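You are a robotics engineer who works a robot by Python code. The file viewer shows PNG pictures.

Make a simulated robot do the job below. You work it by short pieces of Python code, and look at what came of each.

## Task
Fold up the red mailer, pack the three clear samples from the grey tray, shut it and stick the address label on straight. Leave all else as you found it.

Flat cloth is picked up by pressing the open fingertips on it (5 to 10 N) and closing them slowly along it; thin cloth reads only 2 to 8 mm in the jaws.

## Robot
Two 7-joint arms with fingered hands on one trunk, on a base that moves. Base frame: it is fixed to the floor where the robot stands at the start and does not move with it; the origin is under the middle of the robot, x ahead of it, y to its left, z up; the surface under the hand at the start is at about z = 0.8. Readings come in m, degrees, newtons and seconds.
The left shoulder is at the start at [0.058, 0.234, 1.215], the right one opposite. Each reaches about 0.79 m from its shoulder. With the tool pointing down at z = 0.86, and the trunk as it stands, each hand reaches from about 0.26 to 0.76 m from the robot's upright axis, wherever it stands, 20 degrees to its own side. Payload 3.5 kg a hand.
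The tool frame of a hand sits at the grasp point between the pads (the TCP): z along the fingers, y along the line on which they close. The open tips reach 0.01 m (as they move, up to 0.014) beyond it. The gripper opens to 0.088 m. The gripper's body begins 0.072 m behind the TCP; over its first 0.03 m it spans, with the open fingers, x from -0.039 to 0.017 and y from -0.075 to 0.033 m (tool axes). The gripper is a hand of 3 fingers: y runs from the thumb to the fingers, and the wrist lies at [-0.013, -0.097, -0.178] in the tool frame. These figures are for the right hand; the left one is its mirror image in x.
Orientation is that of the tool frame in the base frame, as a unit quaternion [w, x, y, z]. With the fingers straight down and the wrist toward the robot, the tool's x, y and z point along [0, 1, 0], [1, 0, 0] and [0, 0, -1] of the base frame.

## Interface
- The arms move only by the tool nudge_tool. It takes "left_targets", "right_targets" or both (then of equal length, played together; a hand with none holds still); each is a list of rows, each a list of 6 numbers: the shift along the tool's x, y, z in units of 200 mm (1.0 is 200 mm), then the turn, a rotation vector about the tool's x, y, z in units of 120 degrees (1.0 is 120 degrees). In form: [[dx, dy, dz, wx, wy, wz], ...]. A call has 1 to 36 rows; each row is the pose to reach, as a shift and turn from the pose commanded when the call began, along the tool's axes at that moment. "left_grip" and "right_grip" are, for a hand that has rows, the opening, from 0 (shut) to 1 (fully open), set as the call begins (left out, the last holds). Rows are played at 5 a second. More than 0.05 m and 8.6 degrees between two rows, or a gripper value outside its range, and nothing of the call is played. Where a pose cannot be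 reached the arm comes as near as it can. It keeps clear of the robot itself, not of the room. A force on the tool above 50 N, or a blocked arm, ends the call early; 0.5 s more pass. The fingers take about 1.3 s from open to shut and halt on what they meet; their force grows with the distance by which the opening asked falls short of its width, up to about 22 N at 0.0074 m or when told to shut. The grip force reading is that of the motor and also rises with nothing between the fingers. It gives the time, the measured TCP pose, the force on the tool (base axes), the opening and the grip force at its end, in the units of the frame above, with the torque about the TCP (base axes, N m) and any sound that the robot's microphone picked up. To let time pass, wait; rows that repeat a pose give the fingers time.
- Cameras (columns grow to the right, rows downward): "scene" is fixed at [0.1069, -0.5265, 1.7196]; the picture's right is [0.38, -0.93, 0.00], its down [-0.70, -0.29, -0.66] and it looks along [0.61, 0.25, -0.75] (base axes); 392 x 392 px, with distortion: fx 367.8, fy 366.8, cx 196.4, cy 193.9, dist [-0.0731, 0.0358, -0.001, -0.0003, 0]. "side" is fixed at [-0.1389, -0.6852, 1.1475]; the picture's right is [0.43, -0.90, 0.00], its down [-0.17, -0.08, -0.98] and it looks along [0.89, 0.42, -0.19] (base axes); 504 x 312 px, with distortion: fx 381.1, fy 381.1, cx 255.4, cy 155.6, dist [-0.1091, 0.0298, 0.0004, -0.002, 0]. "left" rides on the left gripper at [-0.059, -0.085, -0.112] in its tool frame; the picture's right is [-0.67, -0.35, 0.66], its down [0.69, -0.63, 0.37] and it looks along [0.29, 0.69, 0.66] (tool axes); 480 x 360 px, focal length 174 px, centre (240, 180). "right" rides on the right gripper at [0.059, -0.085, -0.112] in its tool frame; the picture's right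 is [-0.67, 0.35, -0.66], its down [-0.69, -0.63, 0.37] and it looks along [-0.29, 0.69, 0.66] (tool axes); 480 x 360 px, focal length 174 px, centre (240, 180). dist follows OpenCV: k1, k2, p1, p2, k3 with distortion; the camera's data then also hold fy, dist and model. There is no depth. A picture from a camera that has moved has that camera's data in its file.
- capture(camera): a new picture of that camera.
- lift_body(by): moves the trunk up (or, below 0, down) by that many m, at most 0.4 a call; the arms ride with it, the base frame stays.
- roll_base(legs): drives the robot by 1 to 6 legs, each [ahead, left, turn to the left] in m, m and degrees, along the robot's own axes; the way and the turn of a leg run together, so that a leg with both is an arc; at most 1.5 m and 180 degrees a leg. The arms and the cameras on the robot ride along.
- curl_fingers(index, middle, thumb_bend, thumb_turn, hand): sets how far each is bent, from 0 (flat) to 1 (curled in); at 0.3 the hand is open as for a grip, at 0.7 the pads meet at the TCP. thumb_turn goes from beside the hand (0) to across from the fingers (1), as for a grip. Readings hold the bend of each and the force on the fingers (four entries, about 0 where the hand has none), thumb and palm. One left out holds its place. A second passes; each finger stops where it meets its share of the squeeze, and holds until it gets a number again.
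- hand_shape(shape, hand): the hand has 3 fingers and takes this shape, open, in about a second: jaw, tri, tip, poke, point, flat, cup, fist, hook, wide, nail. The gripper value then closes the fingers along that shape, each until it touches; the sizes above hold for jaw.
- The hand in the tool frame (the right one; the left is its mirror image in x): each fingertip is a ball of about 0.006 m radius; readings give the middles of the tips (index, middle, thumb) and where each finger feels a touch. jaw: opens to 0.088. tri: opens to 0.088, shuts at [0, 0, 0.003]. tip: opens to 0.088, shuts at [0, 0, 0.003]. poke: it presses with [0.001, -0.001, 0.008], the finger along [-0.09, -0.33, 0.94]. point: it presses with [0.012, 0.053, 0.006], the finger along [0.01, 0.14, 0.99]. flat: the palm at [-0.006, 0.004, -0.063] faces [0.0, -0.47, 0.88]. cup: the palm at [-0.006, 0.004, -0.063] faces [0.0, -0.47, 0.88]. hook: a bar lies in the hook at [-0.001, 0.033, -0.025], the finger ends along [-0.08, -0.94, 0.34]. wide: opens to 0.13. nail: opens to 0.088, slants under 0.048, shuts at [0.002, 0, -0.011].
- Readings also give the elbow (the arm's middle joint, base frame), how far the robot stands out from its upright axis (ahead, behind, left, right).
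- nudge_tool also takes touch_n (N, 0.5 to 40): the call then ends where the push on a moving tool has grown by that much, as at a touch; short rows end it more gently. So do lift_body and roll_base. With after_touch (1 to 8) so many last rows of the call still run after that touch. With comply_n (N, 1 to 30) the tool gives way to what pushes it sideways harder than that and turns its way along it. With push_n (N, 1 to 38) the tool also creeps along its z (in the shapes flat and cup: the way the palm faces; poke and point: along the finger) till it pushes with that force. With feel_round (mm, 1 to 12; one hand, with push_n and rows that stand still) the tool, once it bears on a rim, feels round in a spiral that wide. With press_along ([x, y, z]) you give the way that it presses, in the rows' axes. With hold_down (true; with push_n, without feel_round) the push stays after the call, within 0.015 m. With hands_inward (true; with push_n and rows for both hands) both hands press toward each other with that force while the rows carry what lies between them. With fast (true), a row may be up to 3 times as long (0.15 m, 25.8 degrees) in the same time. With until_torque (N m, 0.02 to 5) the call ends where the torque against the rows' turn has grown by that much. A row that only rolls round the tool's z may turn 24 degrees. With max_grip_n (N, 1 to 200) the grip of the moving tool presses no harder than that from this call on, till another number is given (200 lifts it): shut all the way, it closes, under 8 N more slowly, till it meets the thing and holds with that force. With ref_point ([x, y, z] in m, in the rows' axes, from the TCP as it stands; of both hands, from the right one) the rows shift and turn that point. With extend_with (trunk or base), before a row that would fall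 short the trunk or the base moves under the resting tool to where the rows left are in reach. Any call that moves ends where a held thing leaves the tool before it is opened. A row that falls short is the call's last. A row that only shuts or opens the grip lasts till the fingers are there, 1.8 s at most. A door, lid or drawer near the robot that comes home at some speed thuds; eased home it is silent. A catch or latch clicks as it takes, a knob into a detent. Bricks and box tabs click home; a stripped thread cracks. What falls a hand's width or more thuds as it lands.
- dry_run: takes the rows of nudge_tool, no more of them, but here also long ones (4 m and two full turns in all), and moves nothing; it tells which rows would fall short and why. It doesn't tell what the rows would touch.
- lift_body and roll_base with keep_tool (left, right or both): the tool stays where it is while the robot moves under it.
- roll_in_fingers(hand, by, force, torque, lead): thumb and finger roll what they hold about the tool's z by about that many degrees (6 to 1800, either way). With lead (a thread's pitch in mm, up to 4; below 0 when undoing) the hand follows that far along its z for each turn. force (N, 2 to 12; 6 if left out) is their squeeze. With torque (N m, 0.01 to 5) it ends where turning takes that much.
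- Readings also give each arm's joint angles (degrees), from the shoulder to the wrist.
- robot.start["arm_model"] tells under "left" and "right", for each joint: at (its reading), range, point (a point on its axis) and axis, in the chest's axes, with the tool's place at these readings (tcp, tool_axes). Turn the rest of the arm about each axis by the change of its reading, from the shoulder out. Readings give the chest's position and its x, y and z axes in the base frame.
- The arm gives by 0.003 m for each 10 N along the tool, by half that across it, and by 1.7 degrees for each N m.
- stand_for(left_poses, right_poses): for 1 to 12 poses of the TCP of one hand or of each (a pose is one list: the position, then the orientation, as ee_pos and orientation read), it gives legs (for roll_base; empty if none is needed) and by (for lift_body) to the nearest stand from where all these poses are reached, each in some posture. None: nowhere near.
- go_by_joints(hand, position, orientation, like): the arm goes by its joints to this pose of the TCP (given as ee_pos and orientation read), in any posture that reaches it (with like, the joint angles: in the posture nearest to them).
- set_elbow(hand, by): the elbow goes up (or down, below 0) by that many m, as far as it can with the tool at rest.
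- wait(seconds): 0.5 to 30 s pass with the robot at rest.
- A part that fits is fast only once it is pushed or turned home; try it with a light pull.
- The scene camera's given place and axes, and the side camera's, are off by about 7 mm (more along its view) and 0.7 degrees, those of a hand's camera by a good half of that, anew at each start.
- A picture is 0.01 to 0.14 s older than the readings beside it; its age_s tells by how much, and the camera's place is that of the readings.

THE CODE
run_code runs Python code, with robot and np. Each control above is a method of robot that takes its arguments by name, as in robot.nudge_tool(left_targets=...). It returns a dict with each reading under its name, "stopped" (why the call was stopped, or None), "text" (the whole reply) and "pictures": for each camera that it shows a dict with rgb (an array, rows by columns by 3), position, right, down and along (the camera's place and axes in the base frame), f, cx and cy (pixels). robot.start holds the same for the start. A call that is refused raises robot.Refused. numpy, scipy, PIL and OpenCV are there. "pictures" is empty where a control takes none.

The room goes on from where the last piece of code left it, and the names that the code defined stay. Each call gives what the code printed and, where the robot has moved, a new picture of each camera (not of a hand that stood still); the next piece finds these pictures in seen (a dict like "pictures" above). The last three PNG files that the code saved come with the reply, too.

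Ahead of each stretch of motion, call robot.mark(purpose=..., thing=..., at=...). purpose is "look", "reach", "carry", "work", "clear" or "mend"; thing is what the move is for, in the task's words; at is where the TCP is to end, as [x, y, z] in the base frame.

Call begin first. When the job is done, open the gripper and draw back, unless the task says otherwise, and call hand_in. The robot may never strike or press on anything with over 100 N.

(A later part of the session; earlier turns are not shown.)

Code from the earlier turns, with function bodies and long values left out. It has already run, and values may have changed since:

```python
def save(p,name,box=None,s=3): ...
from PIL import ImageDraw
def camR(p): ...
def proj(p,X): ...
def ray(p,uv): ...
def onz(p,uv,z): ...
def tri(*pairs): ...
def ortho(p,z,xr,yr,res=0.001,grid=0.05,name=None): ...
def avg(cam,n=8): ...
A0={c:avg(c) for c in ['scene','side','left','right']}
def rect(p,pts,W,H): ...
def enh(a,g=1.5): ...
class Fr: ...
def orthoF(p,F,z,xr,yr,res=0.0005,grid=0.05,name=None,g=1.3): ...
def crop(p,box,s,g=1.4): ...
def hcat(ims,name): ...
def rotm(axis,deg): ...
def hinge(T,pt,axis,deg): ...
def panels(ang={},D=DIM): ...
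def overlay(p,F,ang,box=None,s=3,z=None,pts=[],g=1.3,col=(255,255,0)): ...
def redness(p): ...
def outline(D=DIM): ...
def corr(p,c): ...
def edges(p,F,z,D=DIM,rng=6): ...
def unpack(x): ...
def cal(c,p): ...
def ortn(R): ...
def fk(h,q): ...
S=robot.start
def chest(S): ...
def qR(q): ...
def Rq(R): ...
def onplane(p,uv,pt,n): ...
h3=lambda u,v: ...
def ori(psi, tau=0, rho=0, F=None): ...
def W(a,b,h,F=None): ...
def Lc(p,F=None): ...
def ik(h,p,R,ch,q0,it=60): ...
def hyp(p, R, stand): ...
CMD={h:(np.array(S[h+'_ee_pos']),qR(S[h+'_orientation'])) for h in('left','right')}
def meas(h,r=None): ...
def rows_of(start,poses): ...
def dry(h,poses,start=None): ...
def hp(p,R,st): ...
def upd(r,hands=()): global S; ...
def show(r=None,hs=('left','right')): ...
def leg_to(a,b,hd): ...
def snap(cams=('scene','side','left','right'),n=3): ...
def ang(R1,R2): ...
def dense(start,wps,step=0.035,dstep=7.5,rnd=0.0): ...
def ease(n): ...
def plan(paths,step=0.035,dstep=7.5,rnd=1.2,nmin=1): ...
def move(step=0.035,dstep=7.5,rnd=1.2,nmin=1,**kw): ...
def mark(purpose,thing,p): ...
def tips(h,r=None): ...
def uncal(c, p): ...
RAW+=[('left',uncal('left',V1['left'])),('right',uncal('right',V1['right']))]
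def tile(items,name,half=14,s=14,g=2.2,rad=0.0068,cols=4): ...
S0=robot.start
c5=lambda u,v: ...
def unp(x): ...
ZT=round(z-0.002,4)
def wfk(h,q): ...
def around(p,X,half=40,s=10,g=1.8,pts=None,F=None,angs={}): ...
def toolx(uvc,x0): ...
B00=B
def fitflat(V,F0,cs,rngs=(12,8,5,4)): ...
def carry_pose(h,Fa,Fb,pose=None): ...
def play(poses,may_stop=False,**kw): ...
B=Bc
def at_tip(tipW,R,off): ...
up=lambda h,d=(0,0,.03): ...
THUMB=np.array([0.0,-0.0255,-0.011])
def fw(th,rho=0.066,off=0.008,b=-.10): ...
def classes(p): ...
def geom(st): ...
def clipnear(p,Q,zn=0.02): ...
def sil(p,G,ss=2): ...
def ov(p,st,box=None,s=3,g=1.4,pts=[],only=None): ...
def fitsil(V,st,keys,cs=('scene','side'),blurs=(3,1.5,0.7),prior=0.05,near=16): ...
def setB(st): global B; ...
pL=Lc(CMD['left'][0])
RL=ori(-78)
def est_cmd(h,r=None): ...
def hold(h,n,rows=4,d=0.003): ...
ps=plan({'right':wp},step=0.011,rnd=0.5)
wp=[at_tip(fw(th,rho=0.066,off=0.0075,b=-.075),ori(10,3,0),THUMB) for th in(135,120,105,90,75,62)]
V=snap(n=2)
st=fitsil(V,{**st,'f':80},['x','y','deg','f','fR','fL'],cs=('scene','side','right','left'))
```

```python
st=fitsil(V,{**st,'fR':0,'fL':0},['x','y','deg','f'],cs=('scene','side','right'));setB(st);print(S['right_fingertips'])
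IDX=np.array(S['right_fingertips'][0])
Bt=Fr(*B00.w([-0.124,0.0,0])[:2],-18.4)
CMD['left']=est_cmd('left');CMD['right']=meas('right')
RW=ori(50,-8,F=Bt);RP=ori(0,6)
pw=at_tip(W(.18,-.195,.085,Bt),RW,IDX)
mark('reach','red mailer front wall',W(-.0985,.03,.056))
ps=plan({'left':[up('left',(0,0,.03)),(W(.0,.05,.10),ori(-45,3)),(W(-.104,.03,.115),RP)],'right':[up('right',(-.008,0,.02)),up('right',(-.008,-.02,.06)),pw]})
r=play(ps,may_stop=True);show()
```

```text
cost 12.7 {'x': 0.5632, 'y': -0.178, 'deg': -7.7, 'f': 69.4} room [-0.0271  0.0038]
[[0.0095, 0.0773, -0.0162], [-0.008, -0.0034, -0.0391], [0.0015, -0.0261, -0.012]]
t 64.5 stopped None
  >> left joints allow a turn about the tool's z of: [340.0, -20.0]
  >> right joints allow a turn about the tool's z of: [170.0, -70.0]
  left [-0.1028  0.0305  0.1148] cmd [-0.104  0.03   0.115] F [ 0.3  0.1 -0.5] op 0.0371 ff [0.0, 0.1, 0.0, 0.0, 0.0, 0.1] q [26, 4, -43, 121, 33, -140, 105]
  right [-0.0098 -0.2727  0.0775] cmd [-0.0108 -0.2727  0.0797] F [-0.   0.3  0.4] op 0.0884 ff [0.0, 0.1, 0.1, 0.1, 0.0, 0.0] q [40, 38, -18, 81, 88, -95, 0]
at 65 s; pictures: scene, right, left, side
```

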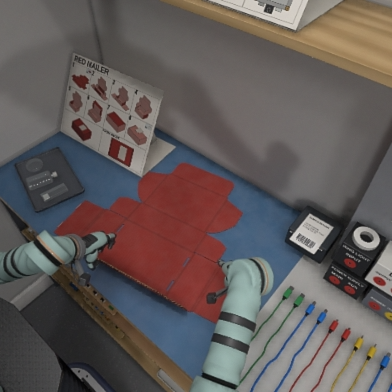

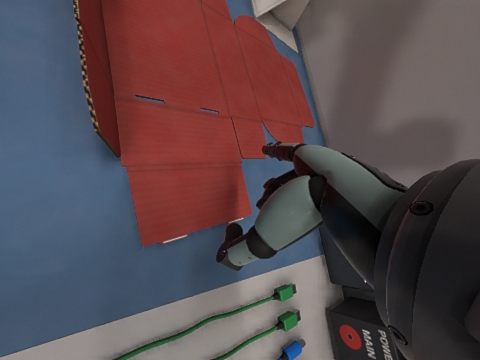

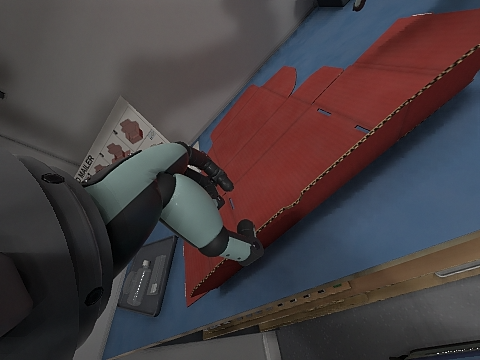

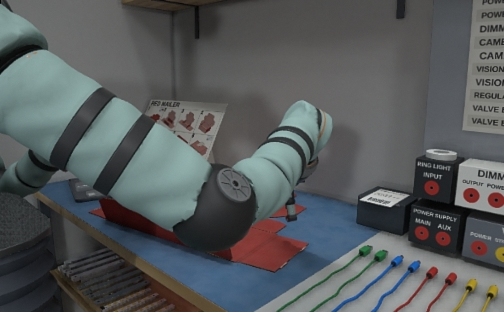

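```python
V=snap(n=2);st=fitsil(V,st,['x','y','deg','f'],cs=('scene','side','right','left'));setB(st)
for h in('left','right'): CMD[h]=meas(h)
RP=ori(0,10);th=np.radians(st['f']);pg=W(-.0795-.058*np.cos(th),.03,.001+.058*np.sin(th))
def tiltpose(pose,F0,F1,deg):
    # pose carried with the blank from frame F0 to F1 and pitched up about the far edge
    p,R=pose;l=F0.l(p)-[.3855,0,ZT];Q=rotm([0,1,0],deg);return F1.w(Q@l+[.3855,0,ZT]),F1.R@Q@F0.R.T@R
g=(pg,RP);lift=tiltpose(g,B,Bt,8);print(Lc(lift[0],B00))
print(dry('left',[g,tiltpose(g,B,B,4),lift,tiltpose(g,B,Bt,0)])['text'])
upd(robot.hand_shape(shape='jaw',hand='left'))
move(left=[g],left_grip=0.45,step=0.018);show(hs=('left',))
move(left=[g],left_grip=0.0);show(hs=('left',))
```

```text
cost 10.4 {'x': 0.563, 'y': -0.1787, 'deg': -7.5, 'f': 71.5} room [-0.027  0.003]
[-0.2079  0.0341  0.1227]
every row is in reach
left fingertips at the last pose, as now bent (base frame): [[0.404, -0.105, 0.87], [0.377, -0.087, 0.893], [0.358, -0.089, 0.863]]
t 68.0 stopped None
  >> left joints allow a turn about the tool's z of: [340.0, -30.0]
  left [-0.1006  0.0288  0.0542] cmd [-0.0979  0.03    0.056 ] F [0.7 0.4 0.7] op 0.0396 ff [0.1, 0.0, 0.1, 0.0, 0.0, 0.0] q [28, 13, -54, 114, 25, -125, 112]
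t 70.5 stopped None
  >> left_mean force: [0.13, 0.05, 0.04]
  >> left_touch: [[-0.006, 0.0002, 0.0026], [0.0079, 0.0, 0.0039], [0.0002, -0.0029, 0.0007]]
  >> right_mean force: [-0.09, -0.09, 0.04]
  >> left joints allow a turn about the tool's z of: [340.0, -30.0]
  left [-0.1005  0.0288  0.0542] cmd [-0.0979  0.03    0.056 ] F [ 0.7 -0.3 -0.9] op 0.0011 ff [12.0, 7.4, 0.0, 0.0, 19.2, 0.0] q [28, 13, -54, 114, 25, -125, 112]
at 71 s; pictures: scene, left, side
```

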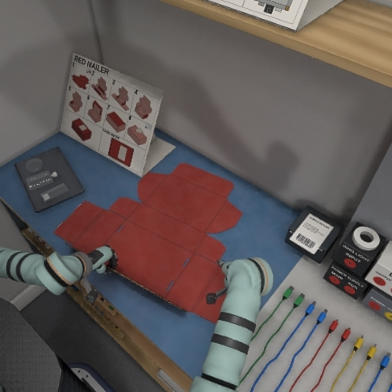

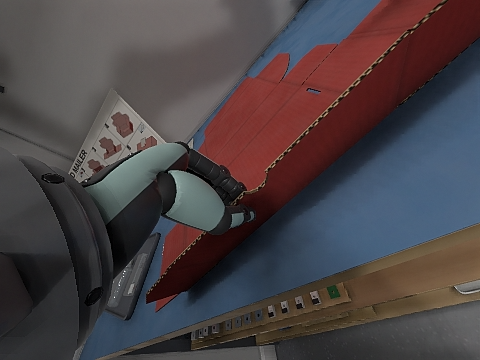

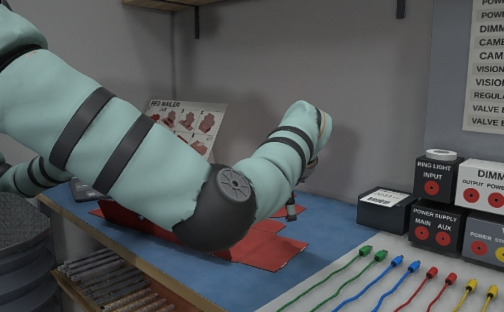

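```python
CMD['left']=meas('left');g=CMD['left'];Bs=B
def midF(F0,F1,u): o=F0.o*(1-u)+F1.o*u;return Fr(o[0],o[1],F0.deg*(1-u)+F1.deg*u)
wp=[tiltpose(g,Bs,midF(Bs,Bt,u),d) for u,d in[(.1,1.5),(.4,4),(.75,6.5),(1,8)]]
mark('carry','red mailer',wp[-1][0])
move(left=wp,step=0.014,dstep=2.5);show(hs=('left',))
V=snap(n=2)
s0=dict(st);o=Bt.o;s0.update(x=o[0],y=o[1],deg=Bt.deg,pitch=8,z=0.3855*np.sin(np.radians(8)),f=78)
st=fitsil(V,s0,['x','y','deg','z','pitch','roll','f','b'],cs=('scene','side','right'),blurs=(5,3,1.5,.7))
hcat([ov(V['scene'],st,box=(20,150,260,360),s=4),ov(V['right'],st,box=(0,0,400,360),s=2.3)],'a.png')
```

```text
t 72.7 stopped None
  >> left_touch: [[-0.0057, 0.0016, 0.0032], [0.0092, 0.0006, 0.0035], [0.0003, -0.0026, 0.001]]
  >> left joints allow a turn about the tool's z of: [350.0, -20.0]
  left [-0.1768  0.0553  0.1216] cmd [-0.1776  0.0556  0.1213] F [-0.8  0.4 -1.1] op 0.0004 ff [12.4, 6.6, 0.1, 0.1, 19.0, 0.0] q [16, 5, -46, 136, 39, -149, 101]
cost 8.1 {'x': 0.4709, 'y': -0.1481, 'deg': -14.5, 'z': 0.0508, 'pitch': 9.2, 'roll': 0.3, 'f': 75.1, 'b': 1.8} room [-0.124   0.0077]
at 73 s; pictures: scene, left, side, a.png
```

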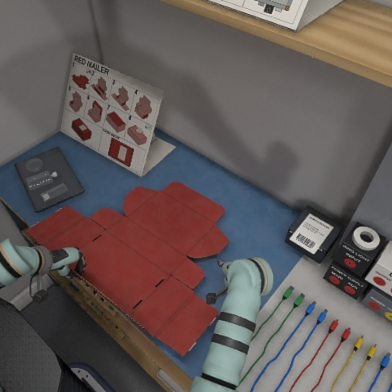

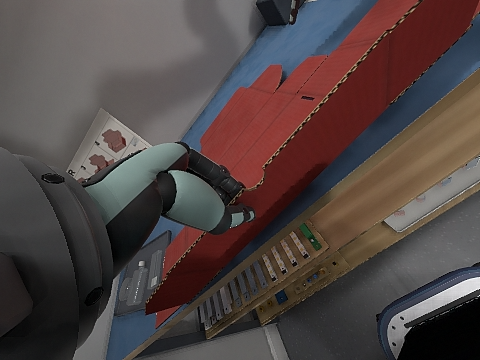

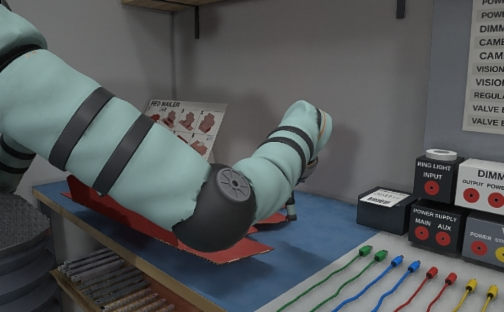

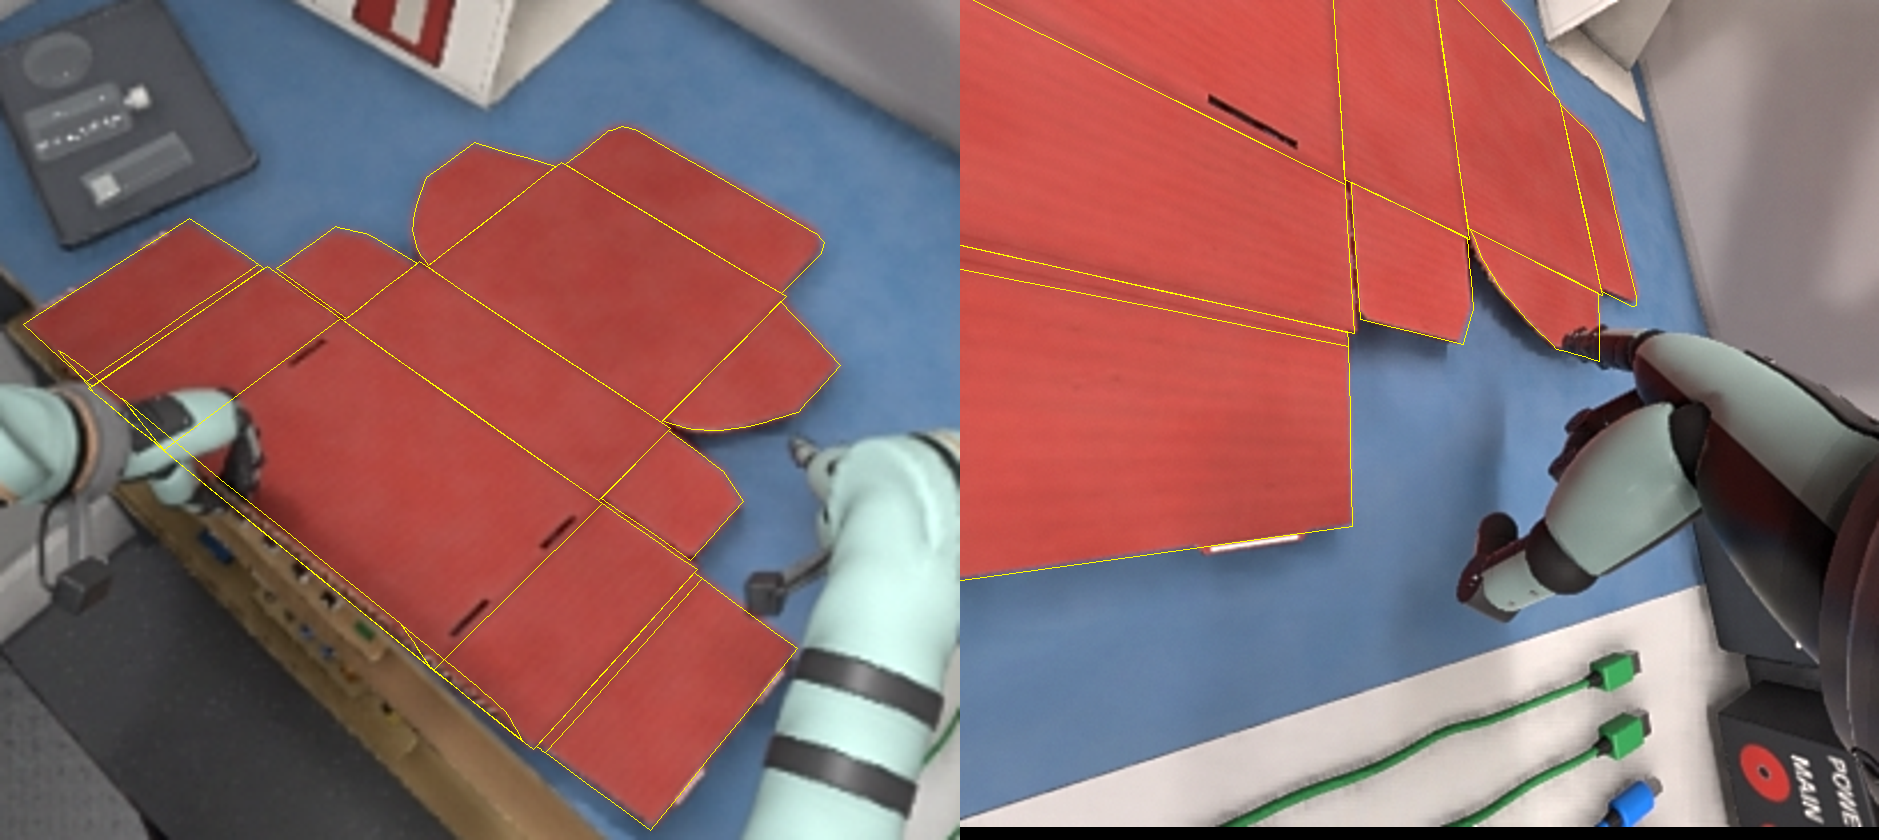

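```python
def two_link(a,t,l1,l2,sgn):
    d=t[1:]-a[1:];L=np.linalg.norm(d);L2=min(L,l1+l2-1e-5);c=(l1*l1+L2*L2-l2*l2)/(2*L2);hh=np.sqrt(max(l1*l1-c*c,0));u=d/L;n=np.array([u[1],-u[0]])*sgn
    m=a[1:]+u*c*L/L2+n*hh;return np.r_[(a[0]+t[0])/2,m]
def jawtips(op):
    y=op/2+.006;return [[.005,y,.003],[-.009,y,.003],[0,-y,.002]]
def handmodel(h,ft):
    m=np.array([1,1,1.]) if h=='right' else np.array([-1,1,1.]);ft=np.array(ft,float);out=[]
    def cap(n,a,b,r,r2=None,k=4):
        for u in np.linspace(0,1,k): out.append((n,np.array(a)*(1-u)+np.array(b)*u,r if r2 is None else r*(1-u)+r2*u))
    ax=np.array([0,.6,.8]);e1=np.array([1.,0,0]);e2=np.cross(ax,e1)
    out.append(('wrist',np.array([-.013,-.097,-.178]),.05))
    for c in(np.array([-.013,-.066,-.137]),np.array([-.013,-.055,-.122])):
        for t in np.arange(0,6.28,.785): out.append(('collar',c+.028*(np.cos(t)*e1+np.sin(t)*e2),.011))
    cap('palm',[-.001,-.045,-.11],[.009,.02,-.071],.012);cap('palm',[-.018,-.045,-.11],[-.012,.02,-.071],.012)
    cap('cam',[.062,-.092,-.119],[.059,-.085,-.112],.019,k=2);cap('cam',[.05,-.088,-.118],[.015,-.065,-.128],.007)
    cap('thenar',[.003,-.025,-.085],[0,-.044,-.055],.014,.011,3)
    a=np.array([0,-.044,-.055]);ip=two_link(a,ft[2],.033,.025,-1);cap('thumb',a,ip,.009,.008);cap('thumbtip',ip,ft[2],.008,.0065)
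    for i,(n,x0) in enumerate([('index',.011),('middle',-.014)]):
        a=np.array([x0,.025,-.066]);pp=two_link(a,ft[i],.041,.040,1);cap(n,a,pp,.009,.008);cap(n+'tip',pp,ft[i],.008,.006)
    return [o[0] for o in out],np.array([o[1] for o in out])*m,np.array([o[2] for o in out])
def ptpoly(P_,Q):
    n=np.cross(Q[1]-Q[0],Q[-1]-Q[0]);n/=np.linalg.norm(n);d=(P_-Q[0])@n;ins=np.ones(len(P_),bool);best=np.full(len(P_),9.)
    for i in range(len(Q)):
        a,b=Q[i],Q[(i+1)%len(Q)];e=b-a;ins&=np.cross(e,P_-a)@n>=0
        t=np.clip((P_-a)@e/(e@e),0,1);best=np.minimum(best,np.linalg.norm(P_-a-t[:,None]*e,axis=1))
    return np.where(ins,np.abs(d),best)
def rtips(h): return np.array(S[h+'_fingertips'])*([1,1,1] if h=='right' else [-1,1,1])
def clear(h,pose,ft,st,lim=0.012,skip=(),other=None):
    N,X,Rr=handmodel(h,ft);p,R=pose;X=X@R.T+p;res={}
    def put(nm,d):
        for i in np.where(d<lim)[0]:
            k=(N[i],nm)
            if k not in skip and N[i] not in skip and nm not in skip: res[k]=min(res.get(k,9),d[i])
    if st is not None:
        for nm,Q in geom(st).items(): put(nm,ptpoly(X,Q)-Rr-.0015)
    l=B00.l(X);put('table',np.where(l[:,0]>-.1855+.048*l[:,1]-Rr,X[:,2]-ZT-Rr,9))
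    x,y,hd=S['robot x, y, heading'];lr=Fr(x,y,hd).l(X);q=np.c_[np.maximum(np.abs(lr[:,0])-.115,0),np.maximum(np.abs(lr[:,1])-.08,0)]
    put('trunk',np.hypot(np.maximum(np.linalg.norm(q,axis=1)-.07,0),np.maximum(X[:,2]-(S['chest position'][2]-.255),0))-Rr)
    if other is not None:
        N2,X2,R2=handmodel('left' if h=='right' else 'right',other[1]);X2=X2@other[0][1].T+other[0][0]
        put('otherhand',(np.linalg.norm(X[:,None]-X2[None],axis=2)-R2[None]).min(1)-Rr)
    return {a+'/'+b:int(round(v*1000)) for (a,b),v in res.items()}
def drawhand(I,p,h,pose,ft,box,s):
    N,X,Rr=handmodel(h,ft);X=X@pose[1].T+pose[0];d=ImageDraw.Draw(I)
    for x,r in zip(X,Rr):
        u,v=(proj(p,x)+.5-np.array(box[:2]))*s;rr=r*p['f']/((x-p['position'])@camR(p)[2])*s
        if rr>0: d.ellipse([u-rr,v-rr,u+rr,v+rr],outline=(255,120,255))
    return I
bx=(280,20,400,190);I1=drawhand(crop(RAW[1][1],bx,5),cal('side',RAW[1][1]),'right',(np.array([0,0,0.]),np.eye(3)),jawtips(.088),bx,5) if False else None
bx=(145,10,285,180);I1=drawhand(crop(A0['side'],bx,5),cal('side',A0['side']),'right',meas('right',S0),jawtips(.088),bx,5)
bx=(0,220,110,320);I2=drawhand(crop(V['scene'],bx,8),V['scene'],'left',meas('left'),rtips('left'),bx,8)
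hcat([I1,I2],'a.png')
Bn=Fr(*B00.w([-0.124,0.033,0])[:2],-17.9);sn=dict(x=Bn.o[0],y=Bn.o[1],deg=Bn.deg,f=71)
for psi,rho,tau,a in[(-45,0,0,-.005),(-45,10,10,-.005),(-60,15,5,-.005),(-75,18,3,0),(-60,20,5,0)]:
    g=(W(a,.04,.012,Bn),ori(psi,tau,rho,F=Bn));print(psi,rho,tau,a,[(th,clear('left',g,jawtips(.03),{**sn,'b':th},skip=('floor','table'))) for th in(115,122,128)])
```

```text
-45 0 0 -0.005 [(115, {'middle/b': 11, 'wrist/lid': 0, 'collar/lid': 7, 'palm/lid': 8, 'middle/lid': 9, 'wrist/tuck': 0, 'wrist/wL': 0}), (122, {'middle/b': 2, 'middletip/b': 8, 'wrist/lid': -29, 'collar/lid': -11, 'palm/lid': -4, 'middle/lid': -3, 'wrist/tuck': -27, 'wrist/wL': -27, 'collar/wL': -4}), (128, {'palm/b': 11, 'index/b': 9, 'middle/b': -4, 'middletip/b': 1, 'wrist/lid': -45, 'collar/lid': -12, 'palm/lid': -12, 'thenar/lid': 8, 'index/lid': 1, 'middle/lid': -8, 'middletip/lid': 12, 'wrist/tuck': -41, 'wrist/wL': -39, 'collar/wL': -4})]
-45 10 10 -0.005 [(115, {}), (122, {'middle/b': 10, 'middletip/b': 10, 'palm/lid': 9, 'middle/lid': 9, 'middletip/lid': 12}), (128, {'middle/b': 3, 'middletip/b': 3, 'wrist/lid': -8, 'collar/lid': -3, 'palm/lid': -3, 'middle/lid': -2, 'middletip/lid': 4, 'wrist/tuck': -9, 'wrist/wL': -5, 'collar/wL': 4})]
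-60 15 5 -0.005 [(115, {'cam/f': 9}), (122, {'cam/f': 9, 'wrist/lid': -2, 'collar/lid': 6, 'wrist/tuck': -1, 'wrist/wL': -1, 'collar/wL': 10}), (128, {'cam/f': 9, 'middle/b': 10, 'middletip/b': 11, 'wrist/lid': -25, 'collar/lid': -11, 'palm/lid': 1, 'middle/lid': 2, 'middletip/lid': 11, 'wrist/tuck': -25, 'wrist/wL': -22, 'collar/wL': -9})]
-75 18 3 0 [(115, {'cam/f': 1, 'cam/fL': 8, 'wrist/lid': 9, 'wrist/tuck': 11, 'wrist/wL': 6}), (122, {'cam/f': 1, 'cam/fL': 8, 'wrist/lid': -16, 'collar/lid': -7, 'wrist/tuck': -13, 'wrist/wL': -21, 'collar/wL': -6}), (128, {'cam/f': 1, 'cam/fL': 8, 'wrist/lid': -31, 'collar/lid': -11, 'palm/lid': -1, 'middle/lid': 5, 'wrist/tuck': -27, 'wrist/wL': -40, 'collar/wL': -11})]
-60 20 5 0 [(115, {'cam/f': 5}), (122, {'cam/f': 5, 'wrist/lid': 5, 'collar/lid': 10, 'wrist/tuck': 5, 'wrist/wL': 7}), (128, {'cam/f': 5, 'middle/b': 9, 'middletip/b': 9, 'wrist/lid': -19, 'collar/lid': -9, 'palm/lid': 2, 'middle/lid': 3, 'middletip/lid': 10, 'wrist/tuck': -20, 'wrist/wL': -16, 'collar/wL': -2})]
at 73 s; pictures: a.png
```

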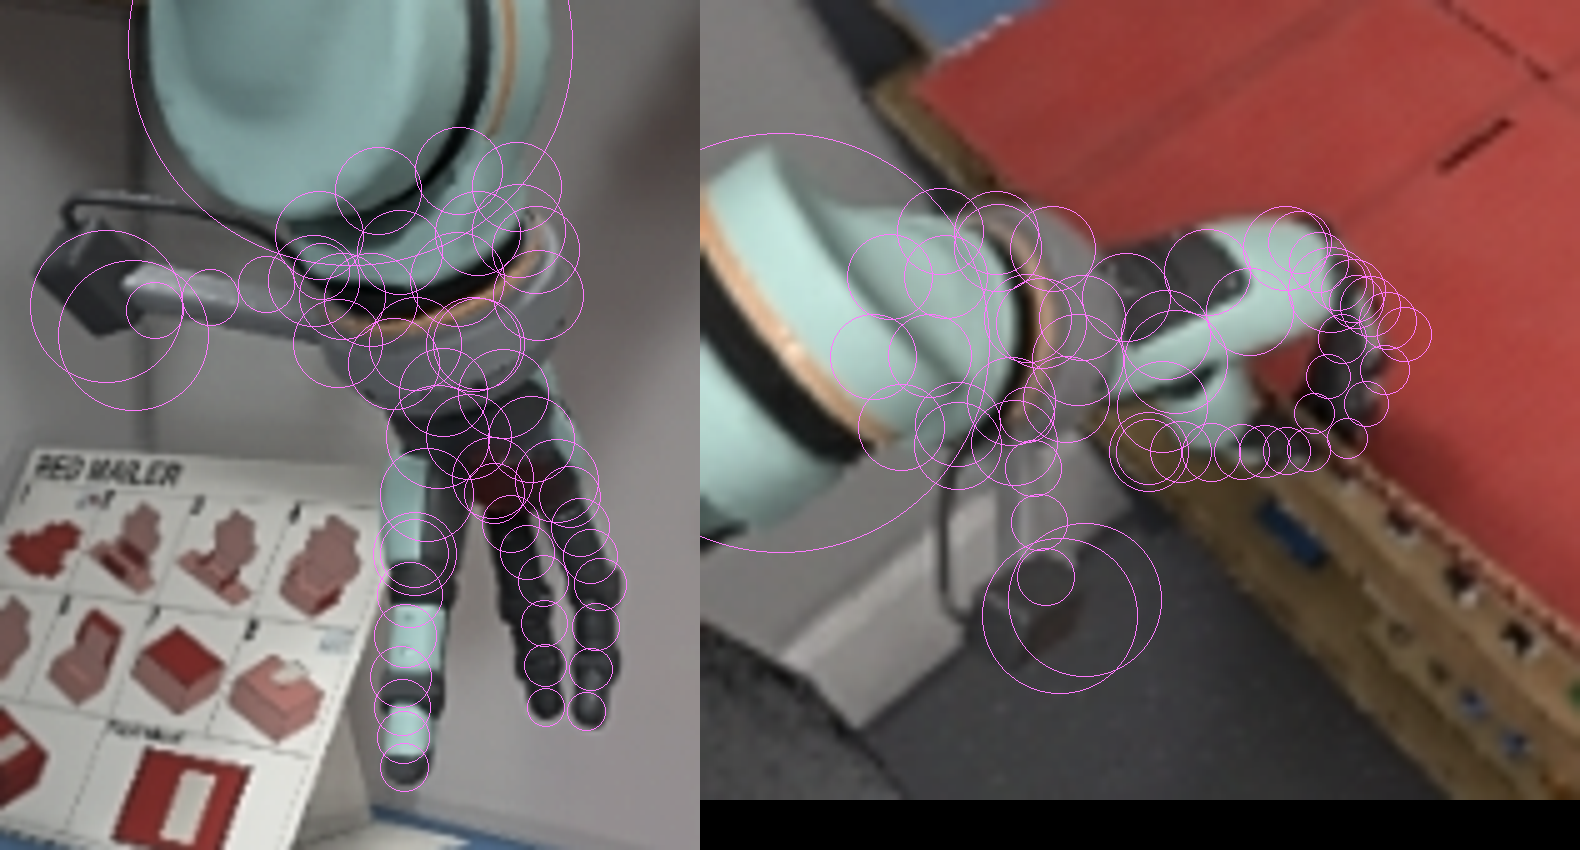

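```python
setB(st);CMD['left']=meas('left');CMD['right']=meas('right')
tail=B.w([.38,0,0]);Q=rotm([0,0,1],-3.6);o=tail+Q@(B.o-tail);B2=Fr(o[0],o[1],B.deg-3.6);print(B00.l(B2.o))
pL,RL=carry_pose('left',B,B2);RL=rotm([0,0,1],-2)@RL
RW=ori(50,-5,F=B2);FT_POKE=rtips('right').copy();IDX=FT_POKE[0]
p1=at_tip(W(.183,-.186,.012,B2),RW,IDX)
s2={**st,'x':o[0],'y':o[1],'deg':B2.deg}
print(clear('right',p1,FT_POKE,s2,lim=.015))
mark('reach','red mailer lid',p1[0])
move(left=[(pL,RL)],right=[at_tip(W(.182,-.19,.05,B2),RW,IDX),p1],step=0.014);show()
V=snap(n=2)
st=fitsil(V,s2,['x','y','deg','z','pitch','roll','b'],cs=('scene','side','right'));setB(st);print(Lc(tips('right')),Lc(geom(st)['wR']))
hcat([ov(V['scene'],st,box=(20,150,260,360),s=4),ov(V['right'],st,box=(170,60,330,220),s=5.2,pts=list(tips('right')))],'a.png')
```

```text
[-0.12370705  0.03161962  0.        ]
{'thumbtip/table': 10, 'indextip/table': 6}
t 75.3 stopped None
  >> left_touch: [[-0.0067, 0.0007, 0.0032], [0.0093, -0.0006, 0.0025], [0.0002, -0.0029, 0.001]]
  >> left joints allow a turn about the tool's z of: [340.0, -30.0]
  >> right joints allow a turn about the tool's z of: [160.0, -50.0]
  left [-0.0821  0.057   0.1214] cmd [-0.0828  0.0559  0.1216] F [ 0.6 -0.2 -1.3] op 0.0004 ff [12.4, 6.4, 0.0, 0.0, 19.0, 0.0] q [16, 13, -42, 141, 46, -143, 95]
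  right [ 0.1246 -0.2351  0.0056] cmd [ 0.1245 -0.2366  0.0026] F [-0.3 -0.7 -0.2] op 0.0884 ff [0.0, 0.0, 0.0, 0.1, 0.0, 0.0] q [37, 28, -19, 74, 76, -82, -10]
cost 27.2 {'x': 0.478, 'y': -0.1265, 'deg': -18.8, 'z': 0.0509, 'pitch': 9.8, 'roll': 0.9, 'b': 2.2} room [-0.1229  0.0305]
[[ 0.185  -0.1813  0.0149]
 [ 0.1486 -0.2529  0.0448]
 [ 0.1253 -0.266   0.0199]] [[ 0.1573 -0.1125  0.0266]
 [ 0.1632 -0.1305  0.0255]
 [ 0.1761 -0.1485  0.0235]
 [ 0.1969 -0.1656  0.0205]
 [ 0.2246 -0.1816  0.0166]
 [ 0.2801 -0.1816  0.0091]
 [ 0.3026 -0.1126  0.0072]]
at 75 s; pictures: scene, right, left, side, a.png
```

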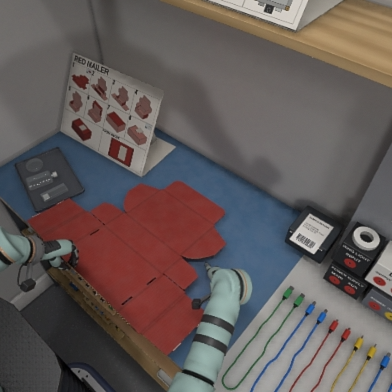

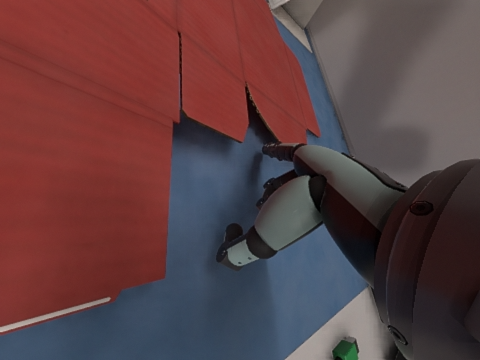

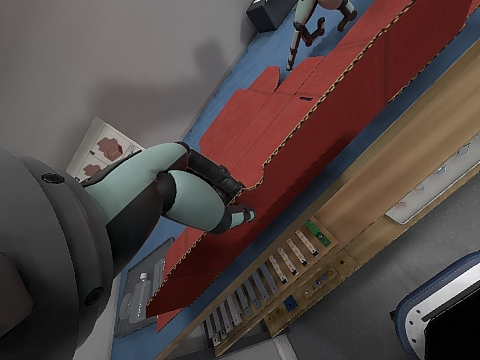

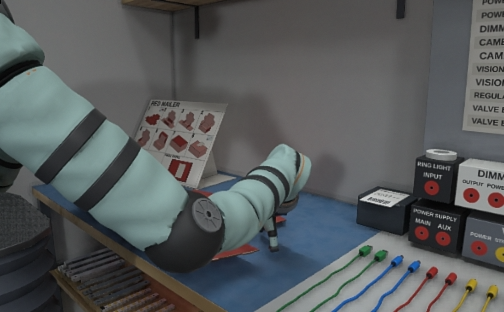

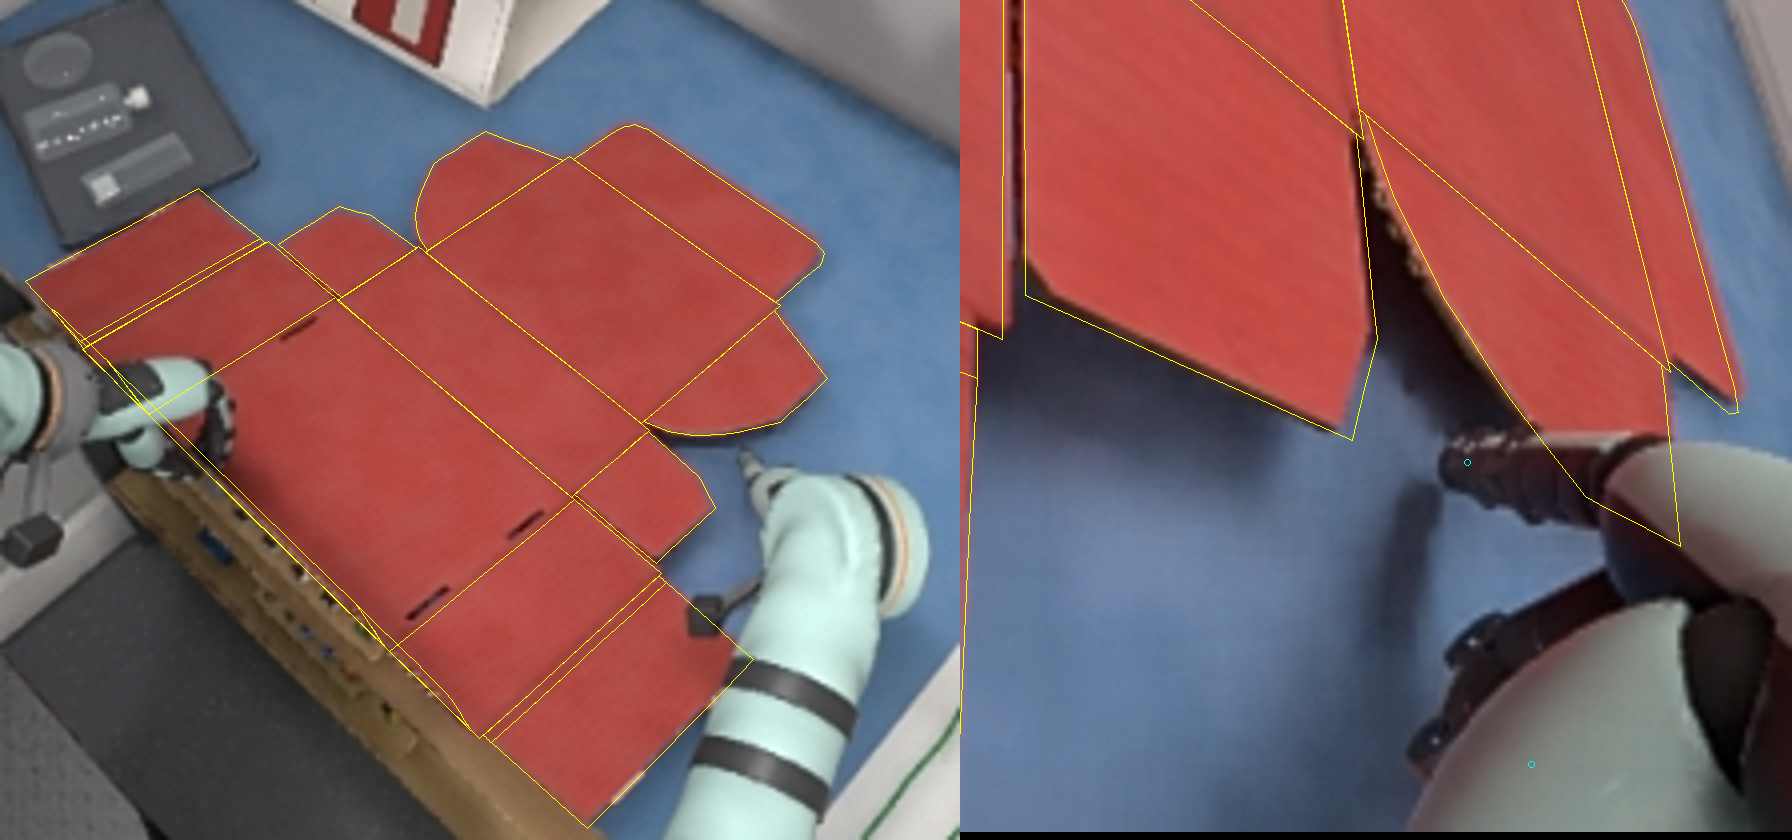

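```python
CMD['right']=meas('right');CMD['left']=meas('left')
RW=ori(50,-5)
wp=[at_tip(W(.189,-.177,.0085),RW,IDX),at_tip(W(.205,-.160,.0085),RW,IDX),at_tip(W(.213,-.151,.0085),RW,IDX)]
mark('reach','red mailer lid',wp[-1][0])
move(right=wp,step=0.009,rnd=.5);show(hs=('right',));print(Lc(tips('right')))
Rt=rotm([0,1,0],st['pitch'])@rotm([1,0,0],st['roll']);p,R=CMD['left']
l=Rt.T@(B.l(p)-[0,0,ZT+.0015+st['z']]);print(l)
pd=B.w(l+[0,0,ZT+.0025]);Rd=B.R@Rt.T@B.R.T@R
mark('carry','red mailer',pd)
move(left=[(pd,Rd)],step=0.016);show()
V=snap(n=2)
st=fitsil(V,{**st,'z':.004,'pitch':-3,'roll':-2,'b':1},['x','y','deg','z','pitch','roll','b'],cs=('scene','side','right'));setB(st);print(Lc(tips('right')),Lc(geom(st)['wR']))
hcat([ov(V['scene'],st,box=(20,150,260,360),s=4),ov(V['right'],st,box=(170,60,330,220),s=5.2,pts=list(tips('right')))],'a.png')
```

```text
t 77.0 stopped None
  >> left_touch: [[-0.0055, 0.0011, 0.0025], [0.0079, -0.0012, 0.003], [0.0003, -0.0028, 0.0009]]
  >> right joints allow a turn about the tool's z of: [130.0, -40.0]
  right [ 0.169  -0.2182 -0.003 ] cmd [ 0.1699 -0.2172 -0.0009] F [-0.2 -0.8  0.2] op 0.0878 ff [0.1, 0.1, 0.1, 0.0, 0.0, 0.1] q [42, 24, -21, 65, 73, -77, -13]
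[[ 0.212  -0.1519  0.007 ]
 [ 0.1749 -0.2232  0.0363]
 [ 0.1519 -0.2365  0.0111]]
[-0.09643522  0.02871221  0.05293312]
t 78.6 stopped None
  >> left_touch: [[-0.0062, 0.001, 0.0024], [0.0084, -0.0006, 0.0029], [-0.0013, -0.0034, 0.001]]
  >> right_touch: [[0.0143, 0.0849, -0.03], -, -]
  >> left joints allow a turn about the tool's z of: [110.0, -50.0]
  left [-0.0973  0.0294  0.0549] cmd [-0.0964  0.0287  0.0554] F [-0.3 -0.9  0.5] op 0.0004 ff [13.7, 6.9, 0.1, 0.0, 20.2, 0.0] q [18, 32, -63, 136, 17, -113, 102]
  right [ 0.1692 -0.2179 -0.0028] cmd [ 0.1699 -0.2172 -0.0009] F [-0.6 -0.3 -0.9] op 0.0956 ff [0.7, 0.0, 0.0, 0.0, 0.0, 0.0] q [42, 24, -21, 64, 73, -77, -13]
cost 83.3 {'x': 0.4822, 'y': -0.1219, 'deg': -14.5, 'z': 0.0047, 'pitch': -2.9, 'roll': -0.0, 'b': 3.1} room [-0.1202  0.036 ]
[[ 0.2006 -0.166   0.0135]
 [ 0.1549 -0.2408  0.0365]
 [ 0.1324 -0.2536  0.0107]] [[ 0.159  -0.1125  0.0186]
 [ 0.1649 -0.1305  0.0192]
 [ 0.1779 -0.1485  0.0205]
 [ 0.1987 -0.1655  0.0227]
 [ 0.2266 -0.1815  0.0257]
 [ 0.2823 -0.1815  0.0315]
 [ 0.3047 -0.1125  0.0338]]
at 79 s; pictures: scene, right, left, side, a.png
```

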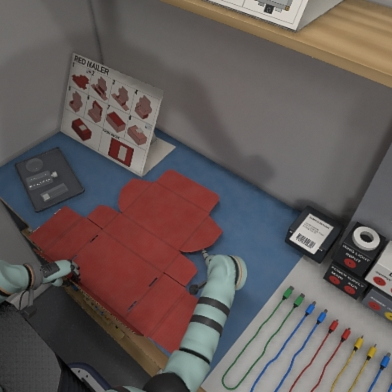

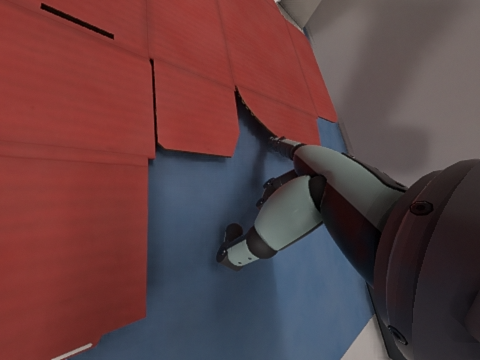

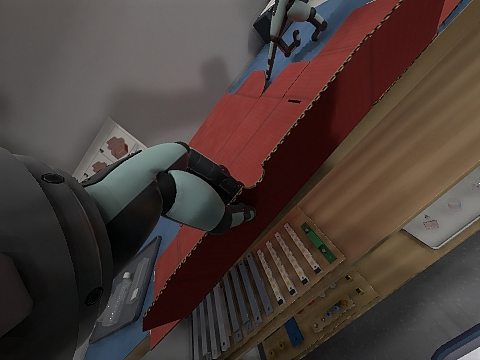

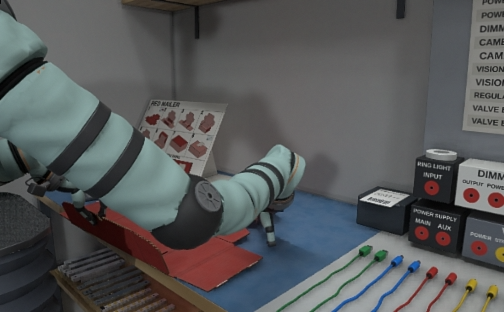

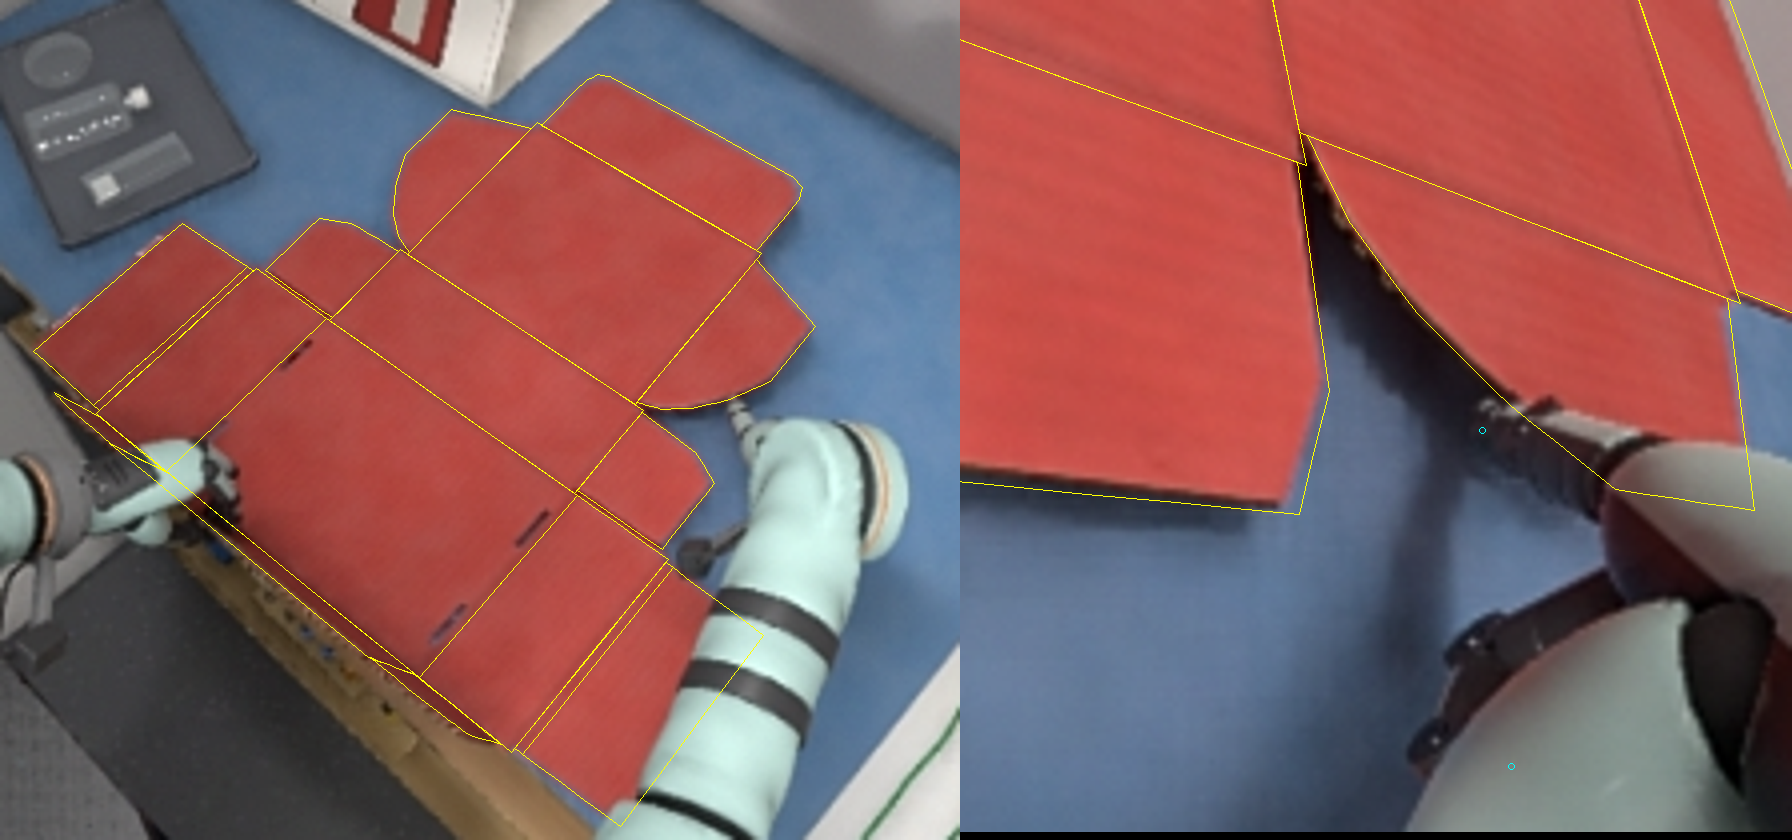

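```python
print(S['right_fingertips'],S['right_bend'])
CMD['right']=meas('right');CMD['left']=meas('left')
RW=ori(55,-8);IDX=np.array([0.0105,0.081,-0.020])
pL,RL=CMD['left'];dn=(pL-[0,0,.003],RL)
e=at_tip(W(.212,-.150,.009),RW,IDX)
ps=plan({'right':[e]},step=0.005)
ps={'right':[CMD['right']]*2+ps['right'],'left':[(pL-[0,0,.0015],RL)]+[dn]*(len(ps['right'])+1)}
mark('mend','red mailer lid',e[0])
play(ps);show();print(S['right_fingertips'],S['right_bend'])
V=snap(n=2)
st=fitsil(V,st,['x','y','deg','z','pitch','roll','b','f'],cs=('scene','side','right'));setB(st);print(Lc(tips('right')),Lc(geom(st)['wR']))
hcat([ov(V['scene'],st,box=(20,150,260,360),s=4),ov(V['right'],st,box=(170,60,330,220),s=5.2,pts=list(tips('right')))],'a.png')
```

```text
[[0.011, 0.0839, -0.0235], [-0.008, -0.0034, -0.0391], [-0.0003, -0.0259, -0.0114]] [0.0, 0.93, 0.4, 1.0]
t 80.8 stopped None
  >> left_touch: [[-0.0068, 0.0013, 0.0037], [0.0076, -0.001, 0.004], [-0.0003, -0.0031, 0.0012]]
  >> right_touch: [[0.0112, 0.083, -0.0358], -, -]
  >> left joints allow a turn about the tool's z of: [110.0, -50.0]
  >> right joints allow a turn about the tool's z of: [120.0, -10.0]
  left [-0.0969  0.0316  0.0537] cmd [-0.0976  0.0312  0.0519] F [ 0.2 -0.   2.5] op 0.0004 ff [15.5, 6.9, 0.1, 0.1, 21.2, 0.1] q [18, 32, -63, 136, 16, -112, 102]
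  right [ 1.736e-01 -2.250e-01 -1.000e-04] cmd [ 0.173  -0.224   0.0005] F [-0.4 -0.  -0.5] op 0.0982 ff [0.7, 0.0, 0.0, 0.1, 0.0, 0.0] q [53, 20, -21, 47, 78, -80, -25]
[[0.0094, 0.0863, -0.0268], [-0.008, -0.0034, -0.0391], [-0.0003, -0.0259, -0.0114]] [0.0, 0.93, 0.4, 1.0]
cost 32.6 {'x': 0.4895, 'y': -0.1173, 'deg': -11.4, 'z': 0.0062, 'pitch': -3.1, 'roll': -0.0, 'b': 3.6, 'f': 67.2} room [-0.1144  0.0424]
[[ 0.2032 -0.1644  0.0147]
 [ 0.1626 -0.2436  0.039 ]
 [ 0.1402 -0.2591  0.0147]] [[ 0.1588 -0.1125  0.0214]
 [ 0.1648 -0.1305  0.0222]
 [ 0.1777 -0.1485  0.0237]
 [ 0.1986 -0.1655  0.0262]
 [ 0.2264 -0.1815  0.0295]
 [ 0.282  -0.1815  0.036 ]
 [ 0.3043 -0.1125  0.0386]]
at 81 s; pictures: scene, right, side, a.png
```

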